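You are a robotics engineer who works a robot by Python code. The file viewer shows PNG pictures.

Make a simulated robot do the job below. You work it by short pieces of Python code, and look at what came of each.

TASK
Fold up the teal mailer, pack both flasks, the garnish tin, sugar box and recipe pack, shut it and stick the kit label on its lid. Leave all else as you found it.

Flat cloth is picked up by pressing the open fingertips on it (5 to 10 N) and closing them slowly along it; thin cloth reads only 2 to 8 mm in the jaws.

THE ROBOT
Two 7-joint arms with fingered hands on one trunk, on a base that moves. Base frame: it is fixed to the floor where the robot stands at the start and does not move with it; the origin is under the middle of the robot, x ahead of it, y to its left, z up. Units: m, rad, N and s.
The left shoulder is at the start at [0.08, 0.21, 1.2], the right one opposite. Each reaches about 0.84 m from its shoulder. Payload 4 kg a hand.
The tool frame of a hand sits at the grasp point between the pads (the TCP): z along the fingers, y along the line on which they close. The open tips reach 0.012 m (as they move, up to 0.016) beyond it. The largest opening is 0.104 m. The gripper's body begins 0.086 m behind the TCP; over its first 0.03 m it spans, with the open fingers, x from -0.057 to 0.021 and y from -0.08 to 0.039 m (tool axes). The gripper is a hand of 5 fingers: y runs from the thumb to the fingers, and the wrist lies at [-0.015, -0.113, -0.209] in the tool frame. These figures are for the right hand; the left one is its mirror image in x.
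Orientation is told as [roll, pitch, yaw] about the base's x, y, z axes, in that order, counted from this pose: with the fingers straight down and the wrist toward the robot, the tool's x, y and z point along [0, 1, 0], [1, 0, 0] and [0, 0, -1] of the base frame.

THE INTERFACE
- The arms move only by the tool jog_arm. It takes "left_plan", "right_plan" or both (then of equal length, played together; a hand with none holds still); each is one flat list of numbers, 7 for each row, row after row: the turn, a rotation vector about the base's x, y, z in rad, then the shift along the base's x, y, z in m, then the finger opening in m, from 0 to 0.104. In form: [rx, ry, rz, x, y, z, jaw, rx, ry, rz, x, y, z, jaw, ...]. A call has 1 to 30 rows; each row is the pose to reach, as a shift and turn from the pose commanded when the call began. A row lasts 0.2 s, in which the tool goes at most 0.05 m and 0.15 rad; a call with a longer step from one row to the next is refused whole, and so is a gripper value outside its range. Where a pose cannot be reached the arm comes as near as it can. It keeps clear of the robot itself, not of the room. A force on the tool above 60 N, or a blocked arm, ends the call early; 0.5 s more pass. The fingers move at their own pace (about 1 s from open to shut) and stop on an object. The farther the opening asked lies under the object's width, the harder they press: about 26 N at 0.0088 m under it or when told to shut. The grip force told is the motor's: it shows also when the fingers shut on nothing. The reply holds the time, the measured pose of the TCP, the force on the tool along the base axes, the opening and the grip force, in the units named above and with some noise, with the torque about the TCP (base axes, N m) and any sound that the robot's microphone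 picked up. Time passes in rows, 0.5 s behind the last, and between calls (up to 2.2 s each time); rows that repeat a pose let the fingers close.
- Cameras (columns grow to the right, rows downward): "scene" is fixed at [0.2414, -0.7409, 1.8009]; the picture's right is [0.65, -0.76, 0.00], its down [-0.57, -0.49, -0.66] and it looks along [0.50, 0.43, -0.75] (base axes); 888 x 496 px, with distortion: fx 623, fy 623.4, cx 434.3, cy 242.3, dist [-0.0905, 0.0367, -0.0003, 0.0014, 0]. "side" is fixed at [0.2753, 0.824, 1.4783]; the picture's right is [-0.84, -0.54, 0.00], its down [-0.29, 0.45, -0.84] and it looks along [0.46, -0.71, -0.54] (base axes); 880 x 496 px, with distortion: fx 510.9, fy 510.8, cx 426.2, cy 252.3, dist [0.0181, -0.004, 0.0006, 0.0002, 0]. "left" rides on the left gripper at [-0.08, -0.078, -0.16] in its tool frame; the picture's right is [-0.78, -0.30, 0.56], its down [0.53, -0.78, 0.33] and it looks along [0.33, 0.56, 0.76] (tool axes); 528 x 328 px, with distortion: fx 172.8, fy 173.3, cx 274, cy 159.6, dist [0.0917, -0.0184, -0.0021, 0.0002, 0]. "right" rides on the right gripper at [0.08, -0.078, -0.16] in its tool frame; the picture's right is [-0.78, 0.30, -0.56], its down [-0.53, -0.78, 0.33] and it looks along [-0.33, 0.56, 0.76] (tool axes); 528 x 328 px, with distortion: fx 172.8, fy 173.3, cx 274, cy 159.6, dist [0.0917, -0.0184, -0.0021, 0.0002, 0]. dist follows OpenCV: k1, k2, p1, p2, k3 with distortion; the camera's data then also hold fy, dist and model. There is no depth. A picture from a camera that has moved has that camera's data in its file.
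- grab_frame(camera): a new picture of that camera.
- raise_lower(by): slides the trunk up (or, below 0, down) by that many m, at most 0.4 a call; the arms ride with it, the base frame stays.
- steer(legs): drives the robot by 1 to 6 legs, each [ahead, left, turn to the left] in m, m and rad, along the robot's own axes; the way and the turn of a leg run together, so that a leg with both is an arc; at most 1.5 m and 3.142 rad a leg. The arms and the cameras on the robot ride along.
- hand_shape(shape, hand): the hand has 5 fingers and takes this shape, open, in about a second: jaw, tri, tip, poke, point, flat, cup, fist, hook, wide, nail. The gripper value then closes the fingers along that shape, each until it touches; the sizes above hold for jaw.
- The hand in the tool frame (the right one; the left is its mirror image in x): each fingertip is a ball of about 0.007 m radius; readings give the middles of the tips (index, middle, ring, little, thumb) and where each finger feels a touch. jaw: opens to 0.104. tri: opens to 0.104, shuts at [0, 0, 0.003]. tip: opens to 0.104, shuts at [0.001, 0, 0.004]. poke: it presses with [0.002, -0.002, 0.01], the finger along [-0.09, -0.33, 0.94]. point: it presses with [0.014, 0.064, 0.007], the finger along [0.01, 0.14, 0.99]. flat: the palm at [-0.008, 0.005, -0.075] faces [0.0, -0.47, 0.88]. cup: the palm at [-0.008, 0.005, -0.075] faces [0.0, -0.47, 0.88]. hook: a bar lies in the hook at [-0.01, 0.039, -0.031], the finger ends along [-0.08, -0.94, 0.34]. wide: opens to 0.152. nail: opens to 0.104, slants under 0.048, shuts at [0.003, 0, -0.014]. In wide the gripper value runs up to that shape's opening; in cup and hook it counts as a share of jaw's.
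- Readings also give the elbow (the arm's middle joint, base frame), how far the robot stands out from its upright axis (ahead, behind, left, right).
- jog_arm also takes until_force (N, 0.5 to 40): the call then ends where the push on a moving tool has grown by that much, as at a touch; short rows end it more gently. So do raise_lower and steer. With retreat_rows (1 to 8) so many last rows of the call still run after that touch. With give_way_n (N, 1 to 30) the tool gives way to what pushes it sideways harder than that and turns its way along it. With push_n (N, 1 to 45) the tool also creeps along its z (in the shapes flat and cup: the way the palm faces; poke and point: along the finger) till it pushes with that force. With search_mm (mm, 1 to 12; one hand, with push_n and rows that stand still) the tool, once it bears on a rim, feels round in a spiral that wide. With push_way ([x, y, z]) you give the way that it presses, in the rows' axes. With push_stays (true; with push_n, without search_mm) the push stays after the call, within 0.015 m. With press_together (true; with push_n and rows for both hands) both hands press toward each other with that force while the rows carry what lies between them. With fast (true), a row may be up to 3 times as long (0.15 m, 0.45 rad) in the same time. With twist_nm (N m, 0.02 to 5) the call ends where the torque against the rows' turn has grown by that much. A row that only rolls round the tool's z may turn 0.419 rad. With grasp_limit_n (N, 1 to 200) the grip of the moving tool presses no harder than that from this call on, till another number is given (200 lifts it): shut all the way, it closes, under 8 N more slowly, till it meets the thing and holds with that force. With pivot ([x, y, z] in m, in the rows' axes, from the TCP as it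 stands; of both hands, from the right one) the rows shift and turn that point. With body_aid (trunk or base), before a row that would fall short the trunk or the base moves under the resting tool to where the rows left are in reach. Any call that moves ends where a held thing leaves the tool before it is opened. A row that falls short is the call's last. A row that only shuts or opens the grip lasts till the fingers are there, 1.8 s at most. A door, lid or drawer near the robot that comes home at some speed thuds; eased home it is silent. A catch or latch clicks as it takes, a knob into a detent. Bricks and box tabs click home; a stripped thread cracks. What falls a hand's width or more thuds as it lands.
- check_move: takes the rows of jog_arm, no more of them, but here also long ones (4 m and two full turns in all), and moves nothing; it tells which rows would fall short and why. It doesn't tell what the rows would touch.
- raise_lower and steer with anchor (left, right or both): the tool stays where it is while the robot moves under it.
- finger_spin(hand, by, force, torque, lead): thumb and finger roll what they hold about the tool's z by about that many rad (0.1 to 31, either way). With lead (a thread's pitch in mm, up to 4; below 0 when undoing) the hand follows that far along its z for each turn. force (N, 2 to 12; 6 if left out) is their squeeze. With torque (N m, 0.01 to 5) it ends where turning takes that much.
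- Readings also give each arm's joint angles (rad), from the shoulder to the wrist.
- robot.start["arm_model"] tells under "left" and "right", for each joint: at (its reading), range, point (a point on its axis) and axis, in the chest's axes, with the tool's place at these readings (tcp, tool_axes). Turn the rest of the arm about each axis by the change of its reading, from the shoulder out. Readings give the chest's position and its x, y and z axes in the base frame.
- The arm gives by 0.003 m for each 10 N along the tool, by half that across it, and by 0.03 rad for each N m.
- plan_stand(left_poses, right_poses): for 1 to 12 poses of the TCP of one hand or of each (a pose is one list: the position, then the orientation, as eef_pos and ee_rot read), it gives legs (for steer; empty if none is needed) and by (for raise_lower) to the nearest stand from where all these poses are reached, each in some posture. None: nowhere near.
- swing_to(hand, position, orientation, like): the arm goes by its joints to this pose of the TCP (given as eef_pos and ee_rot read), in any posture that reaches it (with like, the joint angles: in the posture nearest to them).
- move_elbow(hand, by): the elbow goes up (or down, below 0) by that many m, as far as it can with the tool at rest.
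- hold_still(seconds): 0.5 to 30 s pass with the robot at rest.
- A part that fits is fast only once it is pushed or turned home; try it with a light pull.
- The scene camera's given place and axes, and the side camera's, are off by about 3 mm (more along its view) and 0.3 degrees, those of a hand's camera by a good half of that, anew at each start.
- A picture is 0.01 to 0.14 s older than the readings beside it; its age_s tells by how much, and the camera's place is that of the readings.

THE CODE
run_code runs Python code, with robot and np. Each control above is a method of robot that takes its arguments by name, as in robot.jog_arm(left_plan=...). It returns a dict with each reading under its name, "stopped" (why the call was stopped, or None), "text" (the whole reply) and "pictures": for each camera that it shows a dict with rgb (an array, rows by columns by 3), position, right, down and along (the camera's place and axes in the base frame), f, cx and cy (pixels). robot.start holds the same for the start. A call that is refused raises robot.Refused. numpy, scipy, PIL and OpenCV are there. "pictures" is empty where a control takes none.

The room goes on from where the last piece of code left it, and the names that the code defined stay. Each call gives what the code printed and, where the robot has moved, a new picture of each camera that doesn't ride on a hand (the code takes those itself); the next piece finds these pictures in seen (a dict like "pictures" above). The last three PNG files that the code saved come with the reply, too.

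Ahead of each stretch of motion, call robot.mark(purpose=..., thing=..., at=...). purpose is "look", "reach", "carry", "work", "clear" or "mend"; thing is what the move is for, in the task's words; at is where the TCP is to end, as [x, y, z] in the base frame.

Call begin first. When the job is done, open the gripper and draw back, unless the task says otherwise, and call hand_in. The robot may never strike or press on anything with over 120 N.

Request:
begin()

```text
The code runs in /workdir/runs/start0.
time_s: 0.0
left_eef_pos: [0.5922, 0.0318, 1.1612]
left_ee_rot: [0.0, 0.001, 0.0]
left_contact_force: [0.2, 0.4, -0.4]
left_wrist_torque: [0.0, 0.01, 0.01]
left_opening: 0.1038
left_grasp_force: 0.1
left_shape: jaw
left_fingertips: [[-0.0059, 0.0583, 0.0038], [0.011, 0.0593, 0.0039], [0.0278, 0.0599, 0.0008], [0.0429, 0.0567, -0.0195], [0.0003, -0.0593, 0.0014]]
left_joint angles: [-0.358, 1.319, -0.047, 1.269, -0.199, -1.972, 0.248]
left_elbow: [0.3484, 0.1116, 1.1041]
right_eef_pos: [0.4153, -0.3325, 1.0457]
right_ee_rot: [-0.001, 0.002, 0.0]
right_contact_force: [-0.2, -0.3, 0.1]
right_wrist_torque: [0.01, -0.02, -0.02]
right_opening: 0.1035
right_grasp_force: 0.2
right_shape: jaw
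right_fingertips: [[0.0064, 0.0576, 0.004], [-0.011, 0.0596, 0.0036], [-0.0288, 0.0595, -0.0007], [-0.0422, 0.0569, -0.0198], [-0.0002, -0.0596, 0.0018]]
right_joint angles: [1.047, 0.838, -0.56, 2.1, 0.801, -2.014, 0.145]
right_elbow: [0.1773, -0.3962, 0.9887]
trunk travel left (down, up): [-0.575, 0.265]
robot x, y, heading: [0.0025, 0.0002, -0.003]
stands out: [0.668, 0.27, 0.292, 0.469]
chest position: [0.0041, -0.0017, 1.1996]
chest axes: [[1.0, 0.0, -0.0027], [0.0, 1.0, 0.0012], [0.0027, -0.0012, 1.0]]
at 0 s; pictures: scene, side
```

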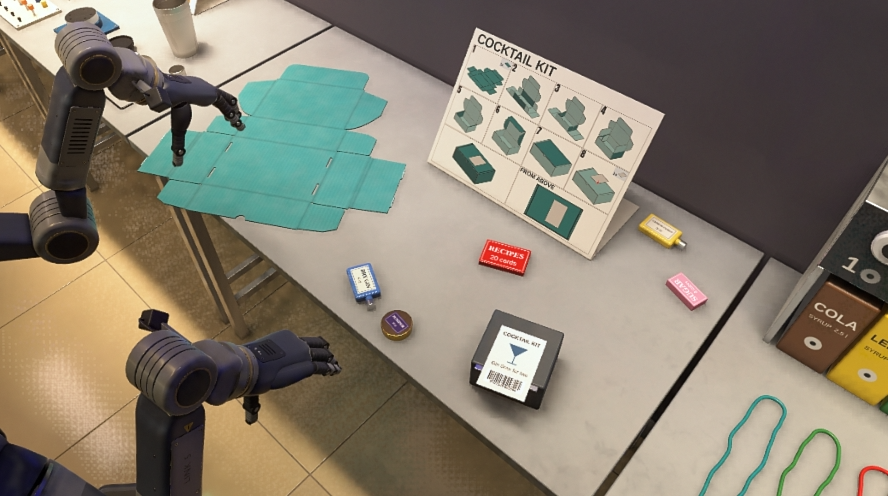

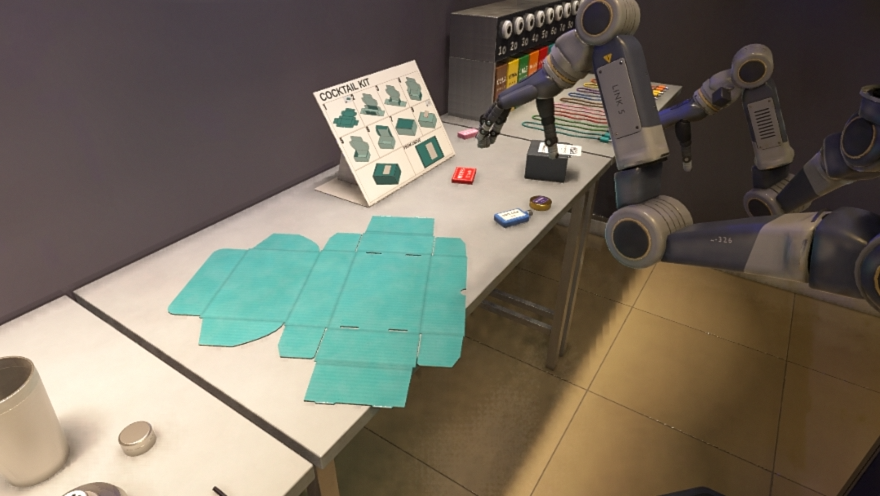

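```python
from PIL import Image
import cv2
print(robot.start.keys())
print([m for m in dir(robot) if not m.startswith('_')])
P={}
for c in ['scene','side','left','right']:
    r=robot.grab_frame(camera=c)
    P[c]=r['pictures'][c]
    print(c,{k:v for k,v in P[c].items() if k!='rgb'})
def avg(c,n=6):
    ims=[robot.grab_frame(camera=c)['pictures'][c]['rgb'].astype(float) for _ in range(n)]
    return np.mean(ims,0).round().astype(np.uint8)
S0=avg('scene');D0=avg('side')
def crop(im,box,s,name):
    x0,y0,x1,y1=box
    Image.fromarray(im[y0:y1,x0:x1]).resize((int((x1-x0)*s),int((y1-y0)*s)),Image.LANCZOS).save(name)
crop(S0,(420,20,680,270),5,'a.png')
crop(S0,(120,50,420,250),5,'b.png')
crop(D0,(150,190,490,420),4,'c.png')
print(robot.start['arm_model'])
```

```text
dict_keys(['stopped', 'text', 'time_s', 'left_eef_pos', 'left_ee_rot', 'left_contact_force', 'left_wrist_torque', 'left_opening', 'left_grasp_force', 'left_shape', 'left_fingertips', 'left_joint angles', 'left_elbow', 'right_eef_pos', 'right_ee_rot', 'right_contact_force', 'right_wrist_torque', 'right_opening', 'right_grasp_force', 'right_shape', 'right_fingertips', 'right_joint angles', 'right_elbow', 'trunk travel left (down, up)', 'robot x, y, heading', 'stands out', 'chest position', 'chest axes', 'pictures', 'arm_model'])
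['Refused', 'start']
scene {'position': array([ 0.2414, -0.7409,  1.8009]), 'right': array([ 0.6527, -0.7576,  0.    ]), 'down': array([-0.571 , -0.4919, -0.6573]), 'along': array([ 0.498 ,  0.429 , -0.7537]), 'f': 623.0, 'cx': 434.3, 'cy': 242.3, 'fy': 623.4, 'dist': array([-0.0905,  0.0367, -0.0003,  0.0014,  0.    ]), 'model': 'radial', 'age_s': 0.061}
side {'position': array([0.2753, 0.824 , 1.4783]), 'right': array([-0.8411, -0.5409,  0.    ]), 'down': array([-0.2903,  0.4514, -0.8438]), 'along': array([ 0.4564, -0.7097, -0.5367]), 'f': 510.9, 'cx': 426.2, 'cy': 252.3, 'fy': 510.8, 'dist': array([ 0.0181, -0.004 ,  0.0006,  0.0002,  0.    ]), 'model': 'radial', 'age_s': 0.079}
left {'position': array([ 0.513 , -0.0471,  1.3201]), 'right': array([-0.2964, -0.7752, -0.5578]), 'down': array([-0.7771,  0.5353, -0.3309]), 'along': array([ 0.5551,  0.3354, -0.7611]), 'f': 172.8, 'cx': 274.0, 'cy': 159.6, 'fy': 173.3, 'dist': array([ 0.0917, -0.0184, -0.0021,  0.0002,  0.    ]), 'model': 'radial', 'age_s': 0.024}
right {'position': array([ 0.3377, -0.2528,  1.2056]), 'right': array([ 0.2969, -0.7759,  0.5567]), 'down': array([-0.7778, -0.5348, -0.3304]), 'along': array([ 0.554 , -0.3349, -0.7622]), 'f': 172.8, 'cx': 274.0, 'cy': 159.6, 'fy': 173.3, 'dist': array([ 0.0917, -0.0184, -0.0021,  0.0002,  0.    ]), 'model': 'radial', 'age_s': 0.024}
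{'left': {'at': [-0.35849, 1.31964, -0.04695, 1.26903, -0.19844, -1.9724, 0.24819], 'range': [[-1.8675, 1.8675], [-1.15192, 2.16421], [-2.56563, 2.56563], [0.03491, 2.56563], [-2.86234, 2.86234], [-2.00713, 2.00713], [-3.00197, 3.00197]], 'point': [[0.0766, 0.2115, 0.0701], [0.0768, 0.2114, 0.0001], [0.1585, 0.1808, -0.0221], [0.3448, 0.112, -0.093], [0.3742, 0.0961, -0.0008], [0.4708, 0.0502, 0.1729], [0.5132, 0.0501, 0.1171]], 'axis': [[-0.0027, 0.0012, 1.0], [-0.3508, -0.9364, 0.0002], [-0.9077, 0.3401, 0.2458], [-0.3612, -0.9314, -0.0453], [-0.4736, 0.2251, -0.8515], [-0.1957, -0.9695, -0.1474], [-0.6053, 0.0012, 0.796]], 'slides': [False, False, False, False, False, False, False], 'tcp': [0.5852, 0.0349, -0.0358], 'tool_axes': [[0.0001, 1.0, -0.0014], [1.0, -0.0001, 0.0043], [0.0043, -0.0014, -1.0]]}, 'right': {'at': [1.0465, 0.83706, -0.56077, 2.09963, 0.8018, -2.01411, 0.14399], 'range': [[-1.8675, 1.8675], [-1.15192, 2.16421], [-2.56563, 2.56563], [0.03491, 2.56563], [-2.86234, 2.86234], [-2.00713, 2.00713], [-3.00197, 3.00197]], 'point': [[0.0766, -0.2085, 0.0706], [0.0768, -0.2086, 0.0006], [0.1104, -0.2665, -0.0596], [0.174, -0.3972, -0.2124], [0.2035, -0.3712, -0.1226], [0.2958, -0.3444, 0.0573], [0.3382, -0.3445, 0.0016]], 'axis': [[0.0027, -0.0012, -1.0], [-0.8657, -0.5005, -0.0017], [0.3736, -0.6437, -0.6679], [-0.5559, -0.7317, 0.3944], [0.4526, 0.1315, 0.8819], [0.1144, -0.9895, 0.0888], [0.6047, -0.0015, -0.7965]], 'slides': [False, False, False, False, False, False, False], 'tcp': [0.4101, -0.3298, -0.1515], 'tool_axes': [[-0.0001, 1.0, -0.002], [1.0, 0.0001, 0.0036], [0.0036, -0.002, -1.0]]}}
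at 0 s; pictures: a.png, b.png, c.png
```

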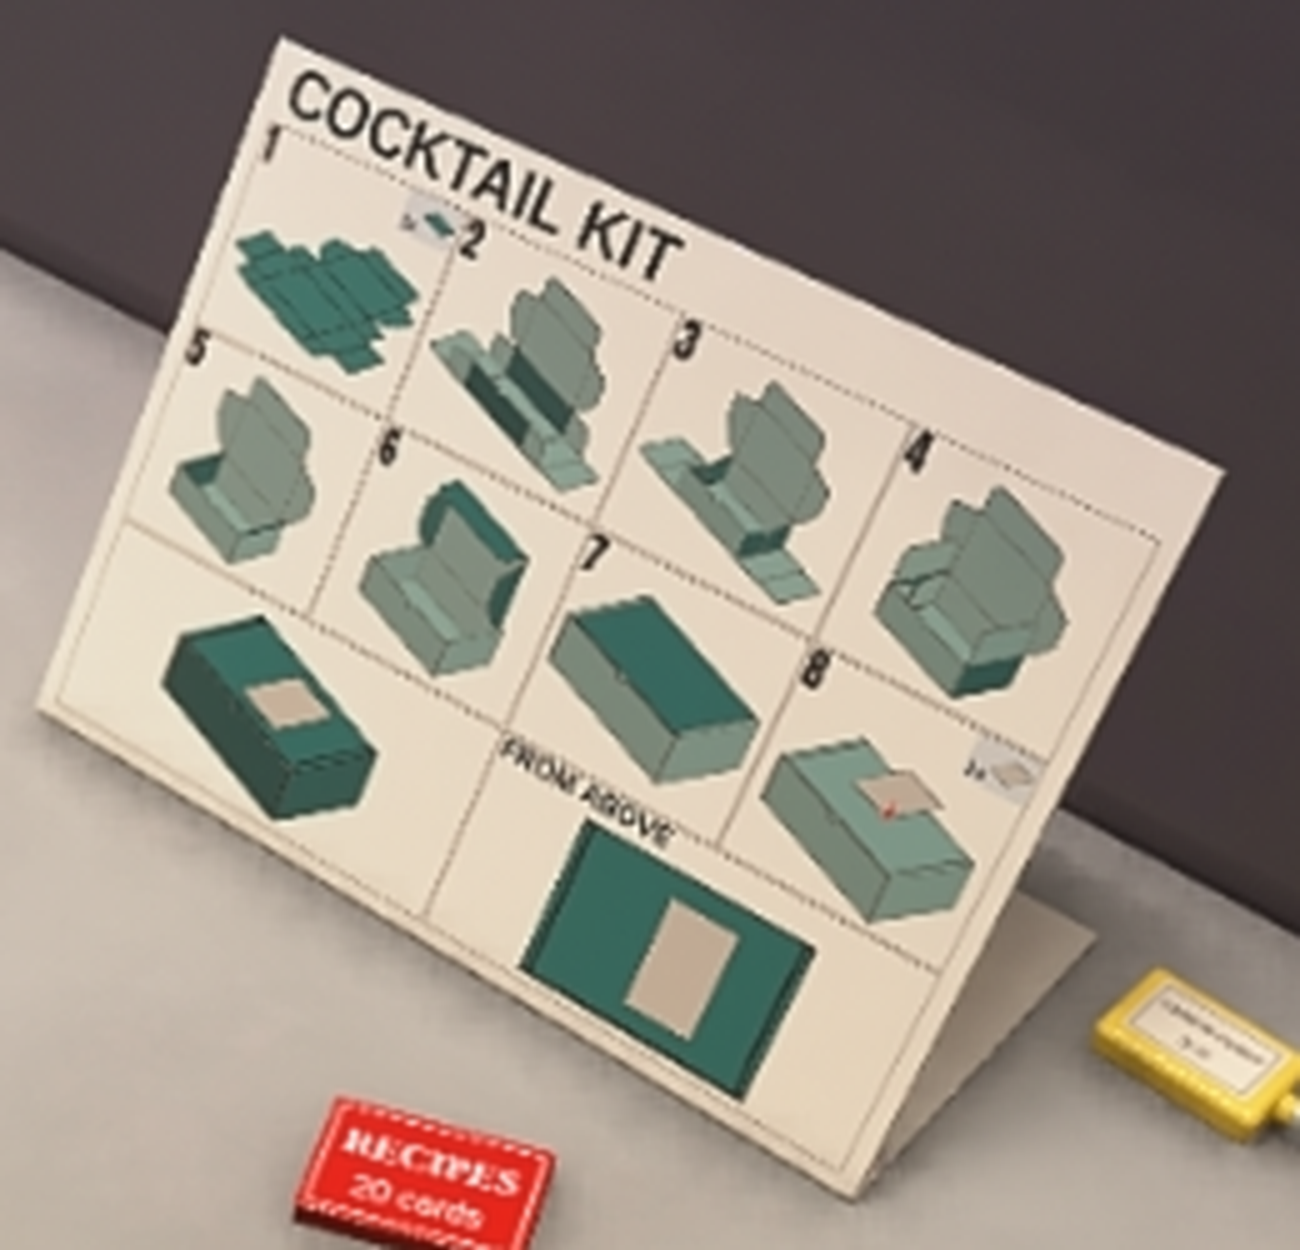

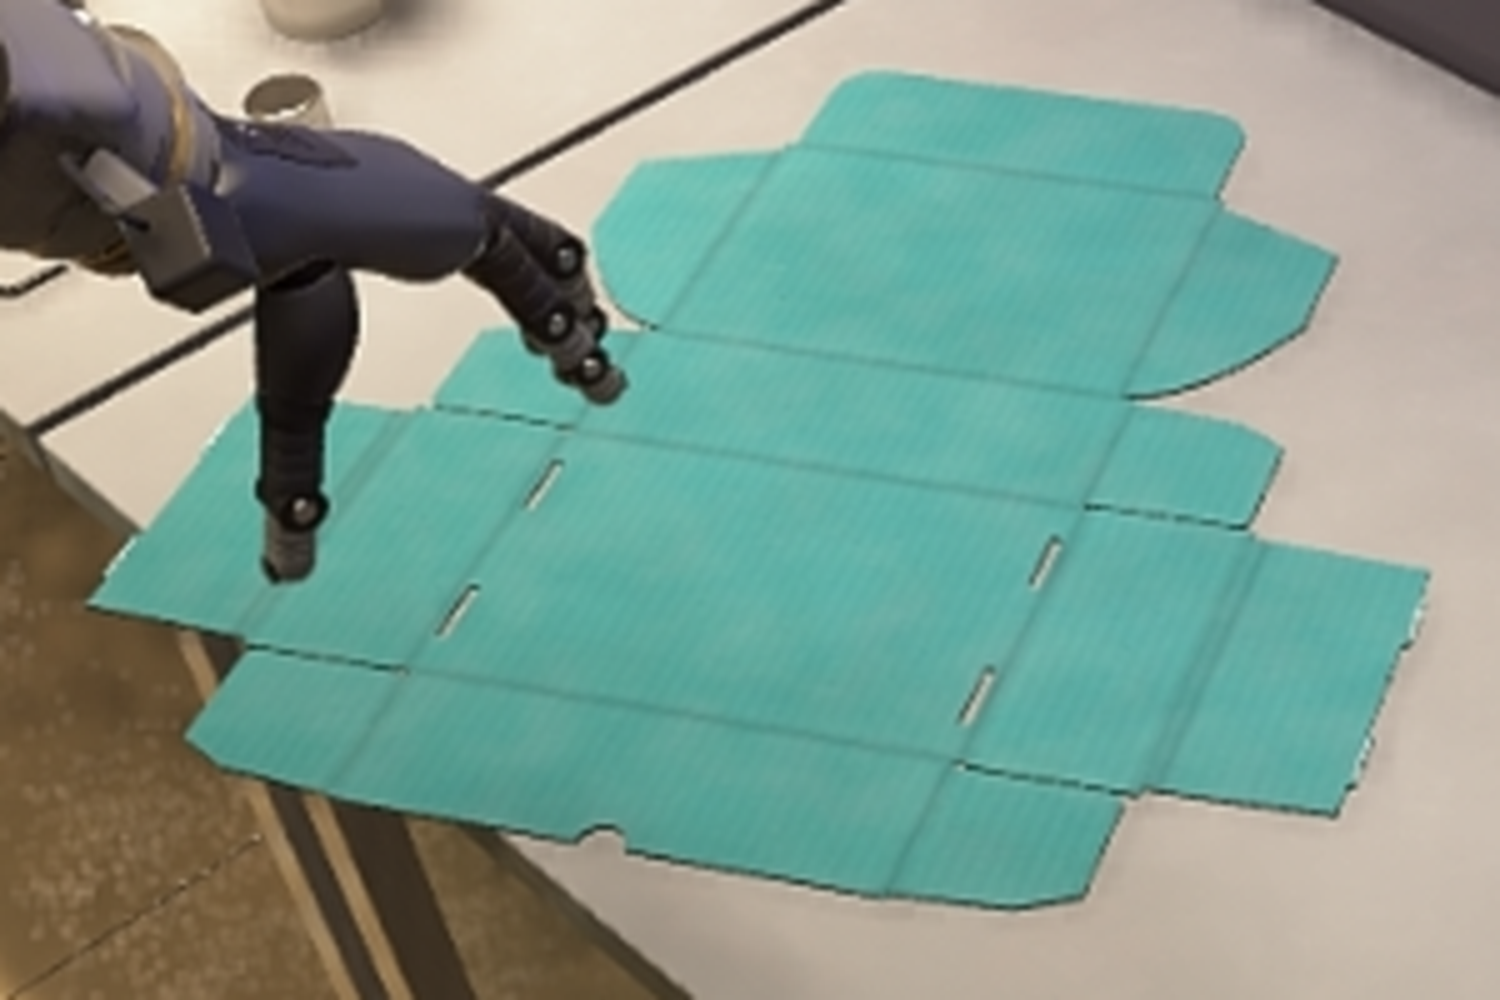

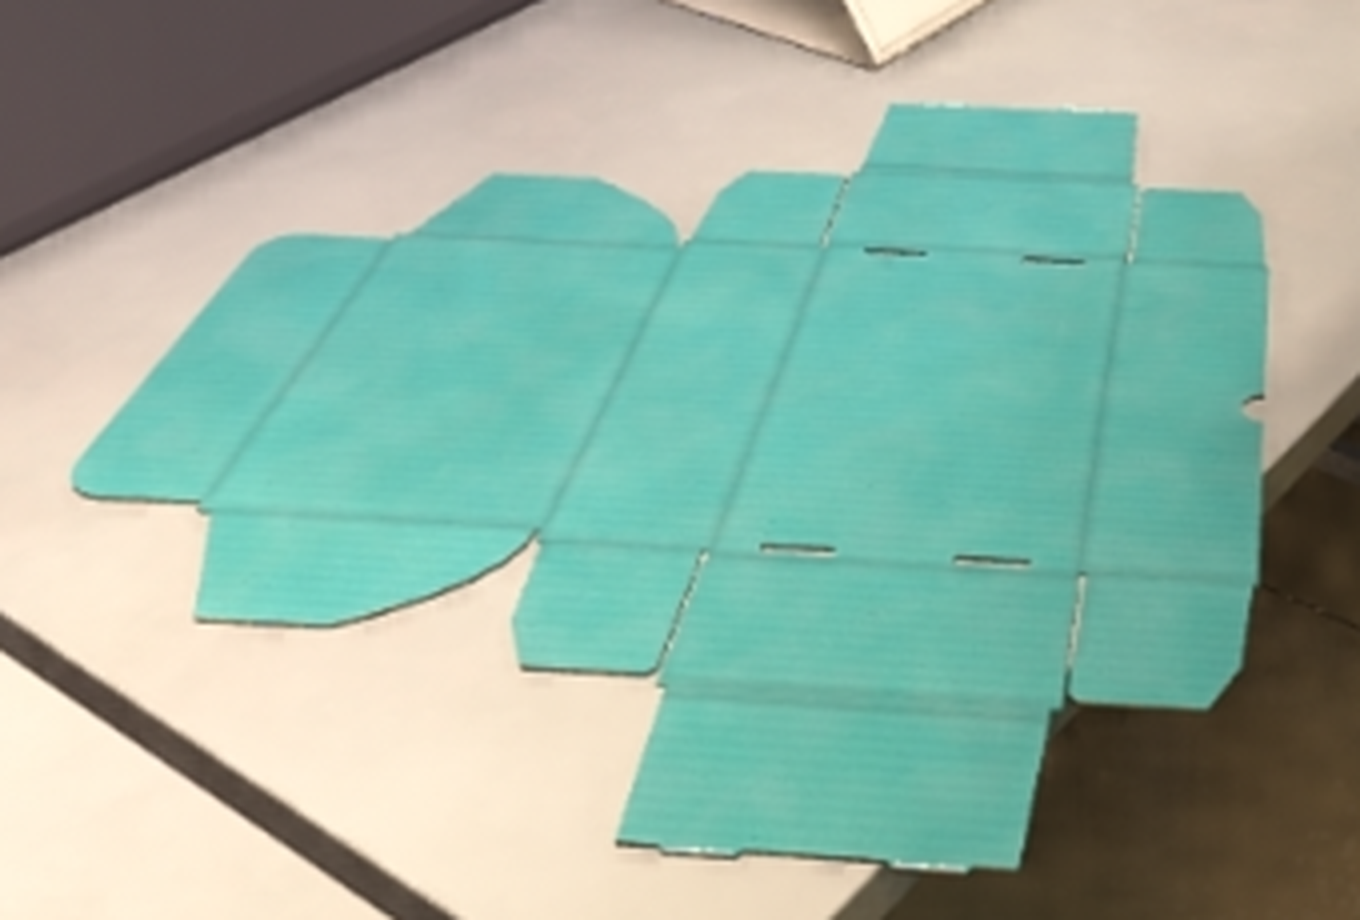

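```python
import numpy as np
np.set_printoptions(precision=4,suppress=True,linewidth=160)
from scipy.spatial.transform import Rotation as Rot
def KK(c): return np.array([[c['f'],0,c['cx']],[0,c['fy'],c['cy']],[0,0,1.]])
def RR(c): return np.array([c['right'],c['down'],c['along']],float)
def ray(c,uv):
    p=cv2.undistortPointsIter(np.array([[uv]],float),KK(c),np.array(c['dist'],float),None,None,(3,100,1e-9))[0,0]
    d=RR(c).T@np.array([p[0],p[1],1.]); return d/np.linalg.norm(d)
def proj(c,X):
    X=np.atleast_2d(np.array(X,float)); Y=(X-np.array(c['position']))@RR(c).T
    return cv2.projectPoints(Y,np.zeros(3),np.zeros(3),KK(c),np.array(c['dist'],float))[0][:,0]
def onz(c,uv,z):
    d=ray(c,uv);o=np.array(c['position']);return o+d*(z-o[2])/d[2]
def tri(*obs):
    A=np.zeros((3,3));b=np.zeros(3)
    for c,uv in obs:
        d=ray(c,uv);M=np.eye(3)-np.outer(d,d);A+=M;b+=M@np.array(c['position'])
    X=np.linalg.solve(A,b)
    return X,[float(np.linalg.norm(proj(c,X)[0]-uv).round(2)) for c,uv in obs]
def un(p,o,s): return ((p[0]+.5)/s-.5+o[0],(p[1]+.5)/s-.5+o[1])
sc=lambda p:un(p,(120,50),5); sd=lambda p:un(p,(150,190),4)
pairs={'FL':((405,670),(1083,574)),'FR':((958,765),(1130,262)),'BR':((1087,506),(826,245)),'BL':((570,428),(706,550)),
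'slotLB':((545,484),(797,549)),'slotLF':((458,610),(992,561)),'slotRB':((1046,562),(895,251)),'slotRF':((977,695),(1053,260)),
'Rtip_b':((1430,571),(890,104)),'Rtip_f':((1338,816),(1137,114)),'Ltip_f':((87,605),(1020,868)),'lidRw':((1338,258),(494,174)),'lidLw':((638,161),(196,620))}
for k,(a,b) in pairs.items(): print(k,*tri((P['scene'],sc(a)),(P['side'],sd(b))))
L0=avg('left');R0=avg('right')
crop(L0,(0,0,528,328),3,'a.png');crop(R0,(0,0,528,328),3,'b.png')
crop(S0,(330,200,730,430),4,'c.png')
```

```text
FL [0.6436 0.2684 0.889 ] [0.44, 0.54]
FR [0.7618 0.044  0.8865] [0.05, 0.03]
BR [0.9076 0.1209 0.8884] [0.1, 0.09]
BL [0.7897 0.3451 0.8901] [0.35, 0.47]
slotLB [0.758  0.3222 0.889 ] [0.25, 0.32]
slotLF [0.6816 0.2826 0.8889] [0.41, 0.51]
slotRB [0.8705 0.1071 0.8892] [0.32, 0.33]
slotRF [0.7946 0.0679 0.8886] [0.4, 0.4]
Rtip_b [ 0.9767 -0.0247  0.888 ] [0.19, 0.18]
Rtip_f [ 0.8441 -0.0959  0.8872] [0.49, 0.42]
Ltip_f [0.5749 0.4142 0.8894] [0.61, 0.92]
lidRw [1.1155 0.1638 0.8879] [0.08, 0.09]
lidLw [0.9412 0.4918 0.89  ] [0.47, 0.69]
at 0 s; pictures: a.png, b.png, c.png
```

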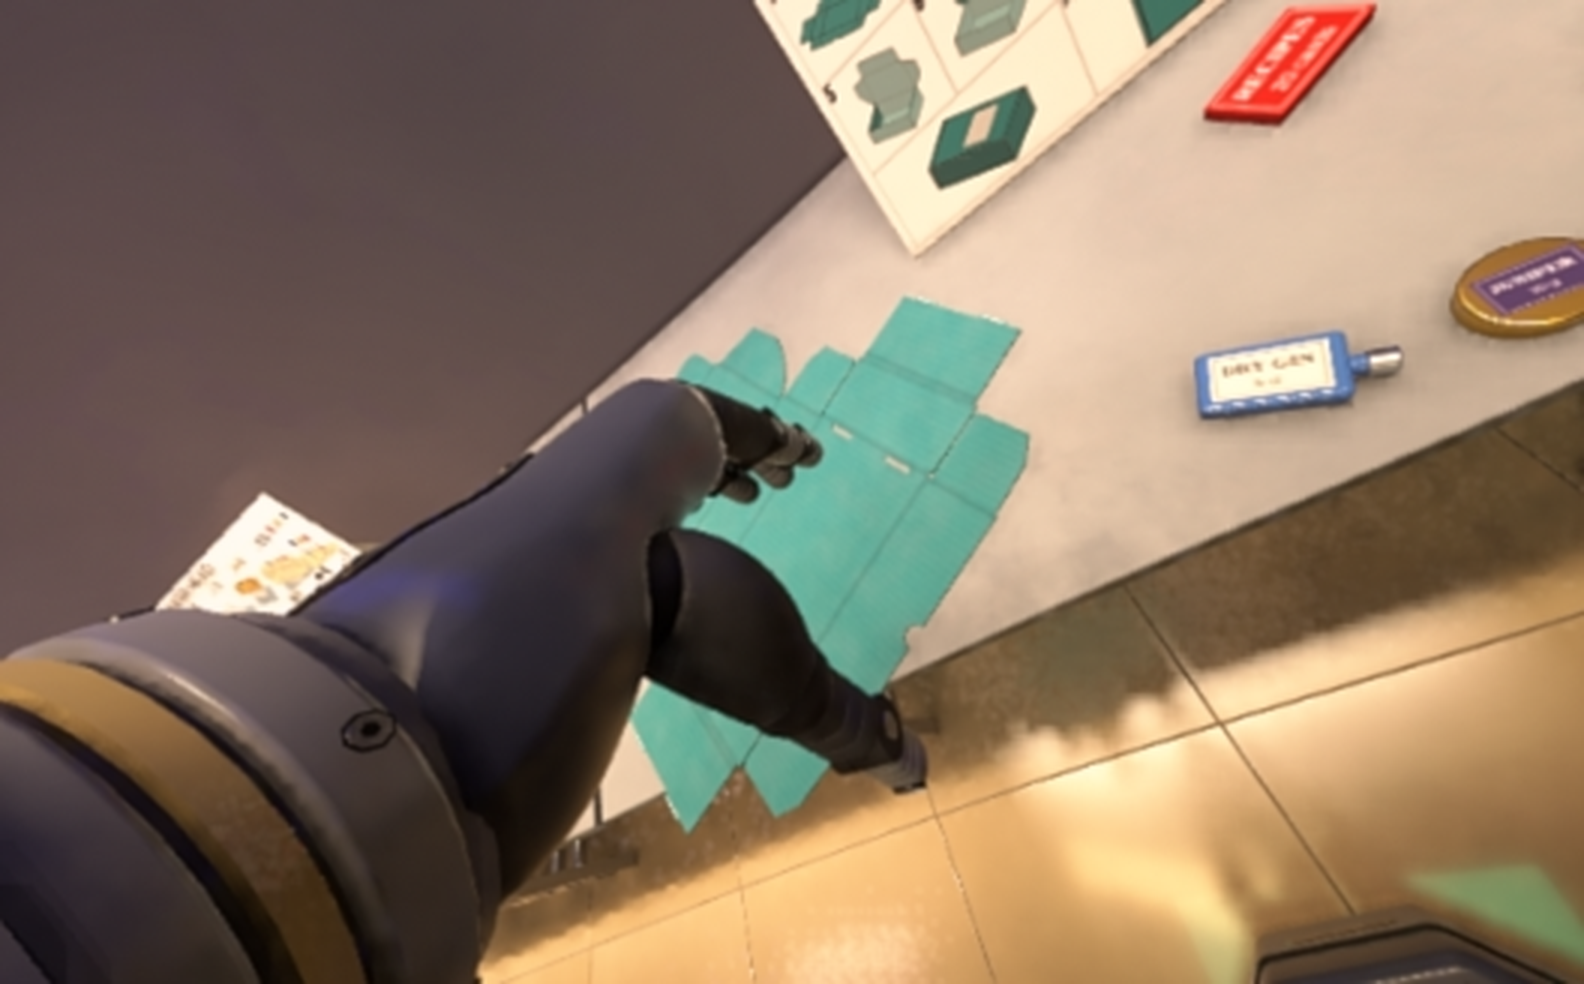

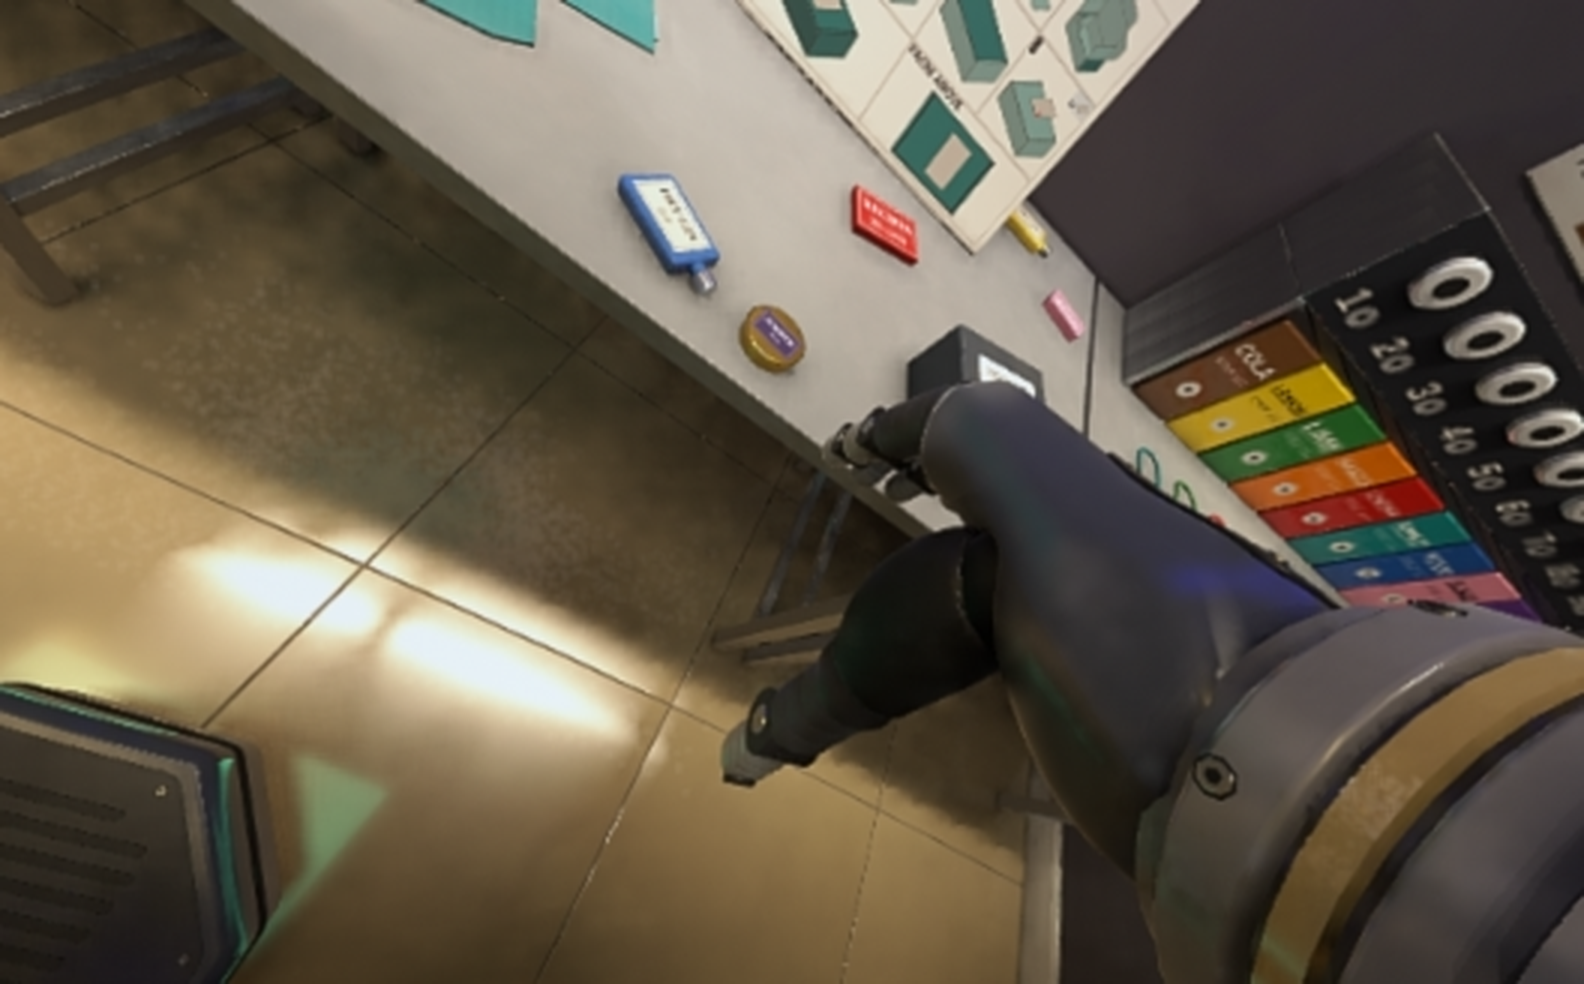

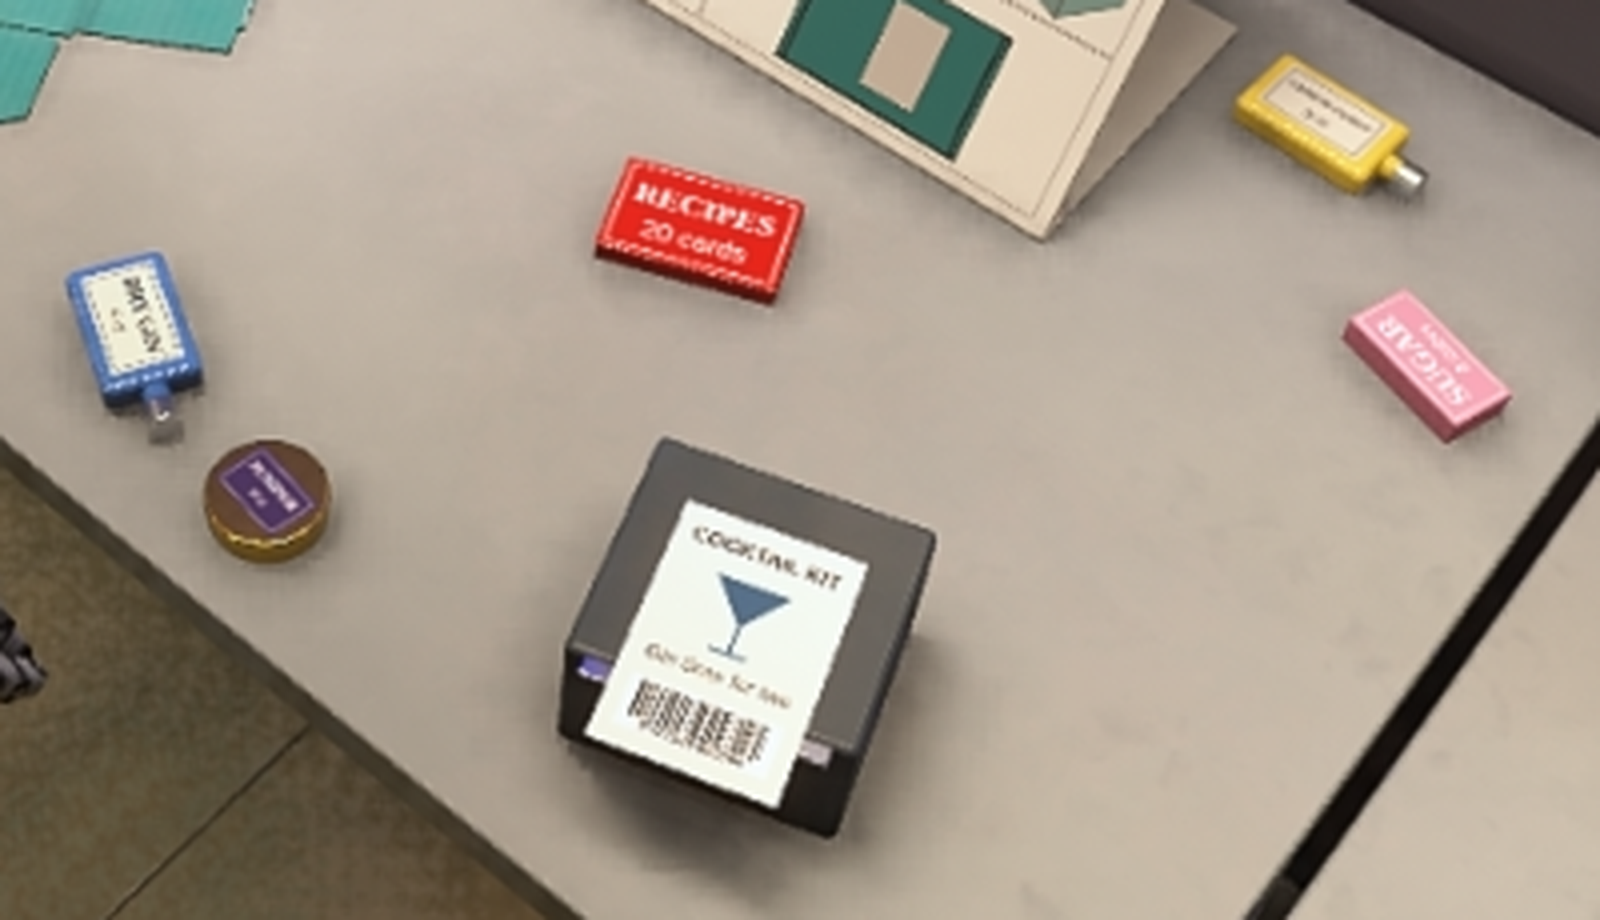

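```python
from PIL import ImageDraw
SC=P['scene'];SD=P['side']
def ortho(c,im,o,ang,ur,vr,z,res,grid=0.05):
    # u along (cos,sin) = up in the picture ; v left
    eu=np.array([np.cos(ang),np.sin(ang),0]);ev=np.array([-np.sin(ang),np.cos(ang),0])
    us=np.arange(ur[1],ur[0],-res);vs=np.arange(vr[1],vr[0],-res)
    U,V=np.meshgrid(us,vs,indexing='ij')
    X=np.array([o[0],o[1],z])+U[...,None]*eu+V[...,None]*ev
    Y=(X-np.array(c['position']))@RR(c).T
    x=Y[...,0]/Y[...,2];y=Y[...,1]/Y[...,2];k1,k2,p1,p2,k3=c['dist'];r2=x*x+y*y
    g=1+k1*r2+k2*r2*r2
    xd=x*g+2*p1*x*y+p2*(r2+2*x*x);yd=y*g+p1*(r2+2*y*y)+2*p2*x*y
    mx=(xd*c['f']+c['cx']).astype(np.float32);my=(yd*c['fy']+c['cy']).astype(np.float32)
    mx[(Y[...,2]<0)|(r2>4)]=-10
    I=Image.fromarray(cv2.remap(im,mx,my,cv2.INTER_CUBIC));d=ImageDraw.Draw(I)
    if grid:
        for u in np.arange(np.ceil(ur[0]/grid)*grid,ur[1],grid):
            for v in np.arange(np.ceil(vr[0]/grid)*grid,vr[1],grid):
                a,b=(vr[1]-v)/res,(ur[1]-u)/res;d.line([a-3,b,a+3,b],fill='red');d.line([a,b-3,a,b+3],fill='red')
            d.text((2,(ur[1]-u)/res-5),'%.3f'%u,fill='yellow')
        for v in np.arange(np.ceil(vr[0]/grid)*grid,vr[1],grid): d.text(((vr[1]-v)/res-12,2),'%.3f'%v,fill='yellow')
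    return I
C0=np.mean([[0.6436,0.2684],[0.7618,0.044],[0.9076,0.1209],[0.7897,0.3451]],0);A0=np.arctan2(0.0768,0.146)
print(C0,np.degrees(A0))
ortho(SC,S0,(0,0),0,(0.5,1.35),(-0.85,0.75),0.886,0.001,0.1).save('a.png')
ortho(SC,S0,C0,A0,(-0.2,0.45),(-0.325,0.325),0.8885,0.0005).save('b.png')
ortho(SD,D0,C0,A0,(-0.2,0.45),(-0.325,0.325),0.8885,0.0005).save('c.png')
```

```text
[0.7757 0.1946] 27.745599713755947
at 0 s; pictures: a.png, b.png, c.png
```

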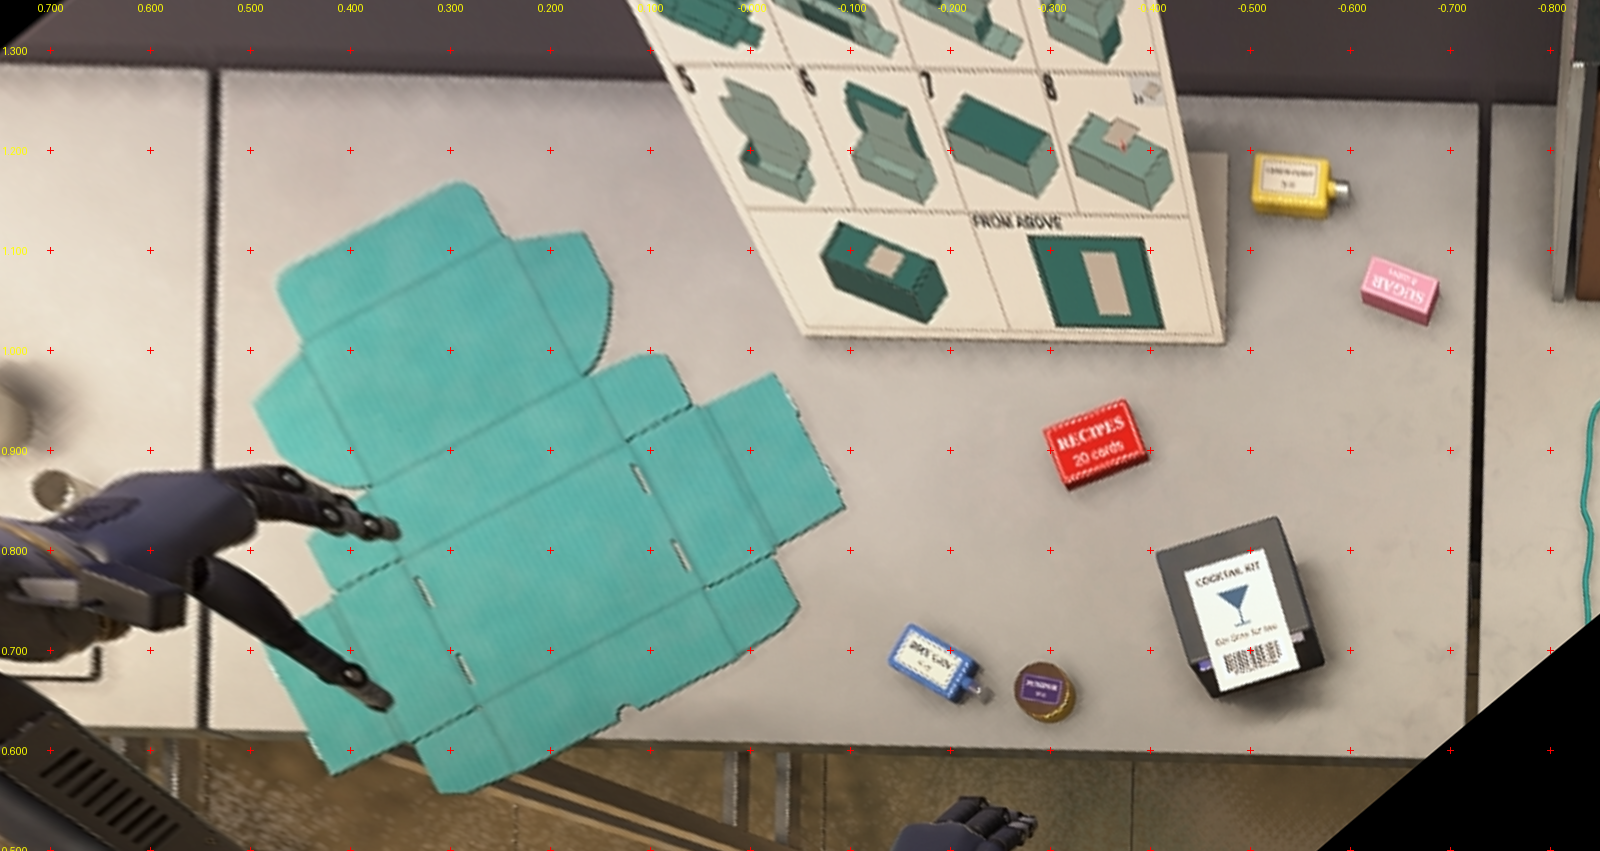

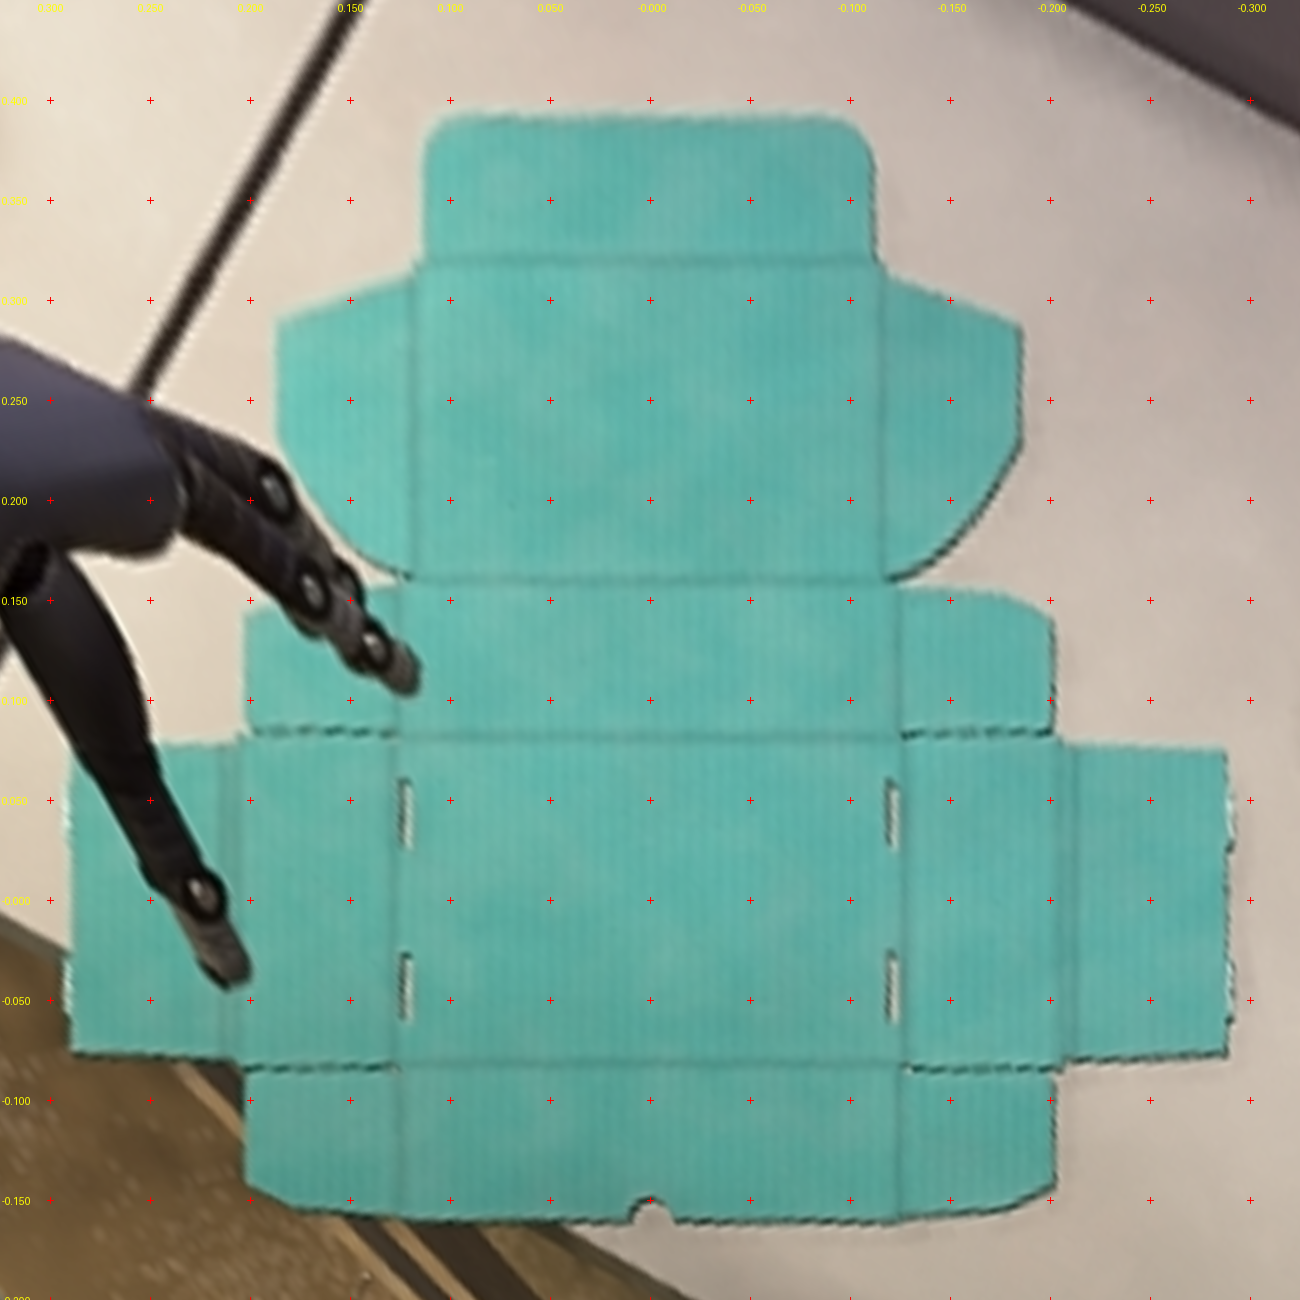

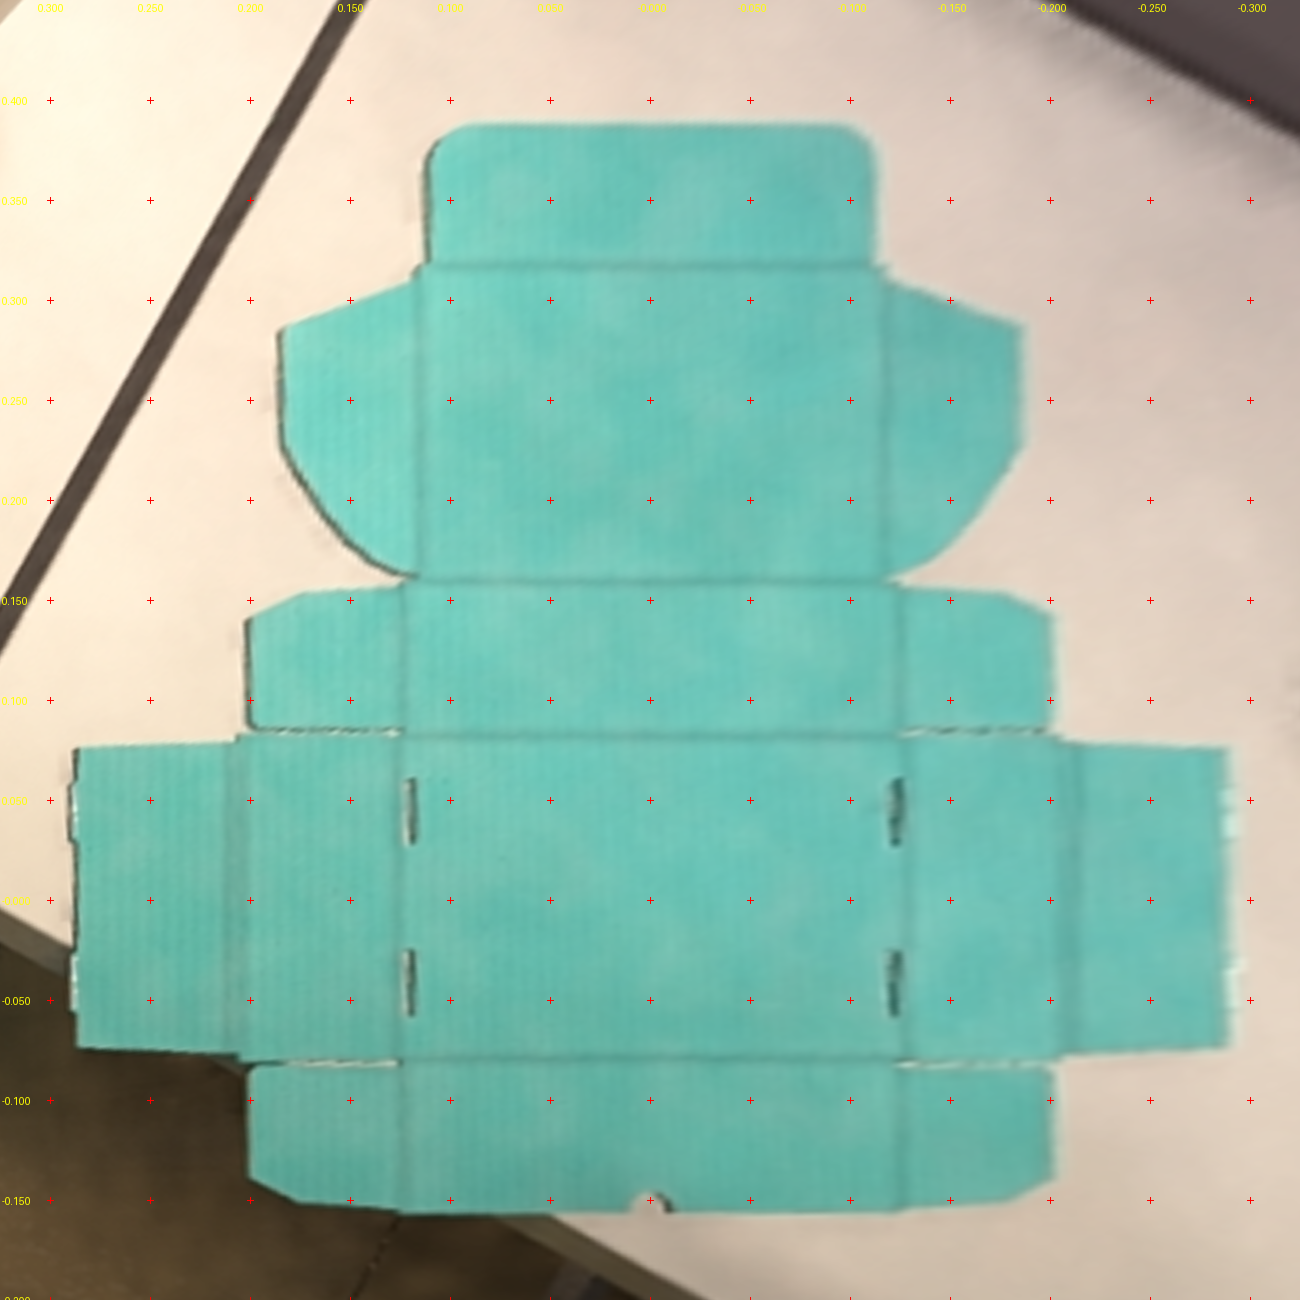

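```python
def tile(lst,name,cols=2):
    ims=[Image.fromarray(im[b[1]:b[3],b[0]:b[2]]).resize((int((b[2]-b[0])*s),int((b[3]-b[1])*s)),Image.BICUBIC) if b is not None else im for im,b,s in lst]
    w=max(i.width for i in ims);h=max(i.height for i in ims);rows=(len(ims)+cols-1)//cols
    T=Image.new('RGB',(w*cols,h*rows))
    for k,i in enumerate(ims):T.paste(i,((k%cols)*w,(k//cols)*h))
    T.save(name)
gam=lambda im,g=0.6:(255*(im/255.)**g).astype(np.uint8)
tile([(gam(R0),(230,215,290,275),12),(gam(R0),(265,120,325,180),12),(gam(L0),(260,215,320,275),12),(gam(L0),(225,120,285,180),12)],'a.png')
tile([(gam(S0),(40,10,260,180),4),(gam(S0),(115,290,350,440),4),(gam(D0),(465,0,665,180),4),(gam(D0),(640,30,840,230),4)],'b.png')
print(robot.start['text'])
```

```text
time_s: 0.0
left_eef_pos: [0.5922, 0.0318, 1.1612]
left_ee_rot: [0.0, 0.001, 0.0]
left_contact_force: [0.2, 0.4, -0.4]
left_wrist_torque: [0.0, 0.01, 0.01]
left_opening: 0.1038
left_grasp_force: 0.1
left_shape: jaw
left_fingertips: [[-0.0059, 0.0583, 0.0038], [0.011, 0.0593, 0.0039], [0.0278, 0.0599, 0.0008], [0.0429, 0.0567, -0.0195], [0.0003, -0.0593, 0.0014]]
left_joint angles: [-0.358, 1.319, -0.047, 1.269, -0.199, -1.972, 0.248]
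left_elbow: [0.3484, 0.1116, 1.1041]
right_eef_pos: [0.4153, -0.3325, 1.0457]
right_ee_rot: [-0.001, 0.002, 0.0]
right_contact_force: [-0.2, -0.3, 0.1]
right_wrist_torque: [0.01, -0.02, -0.02]
right_opening: 0.1035
right_grasp_force: 0.2
right_shape: jaw
right_fingertips: [[0.0064, 0.0576, 0.004], [-0.011, 0.0596, 0.0036], [-0.0288, 0.0595, -0.0007], [-0.0422, 0.0569, -0.0198], [-0.0002, -0.0596, 0.0018]]
right_joint angles: [1.047, 0.838, -0.56, 2.1, 0.801, -2.014, 0.145]
right_elbow: [0.1773, -0.3962, 0.9887]
trunk travel left (down, up): [-0.575, 0.265]
robot x, y, heading: [0.0025, 0.0002, -0.003]
stands out: [0.668, 0.27, 0.292, 0.469]
chest position: [0.0041, -0.0017, 1.1996]
chest axes: [[1.0, 0.0, -0.0027], [0.0, 1.0, 0.0012], [0.0027, -0.0012, 1.0]]
at 0 s; pictures: a.png, b.png
```

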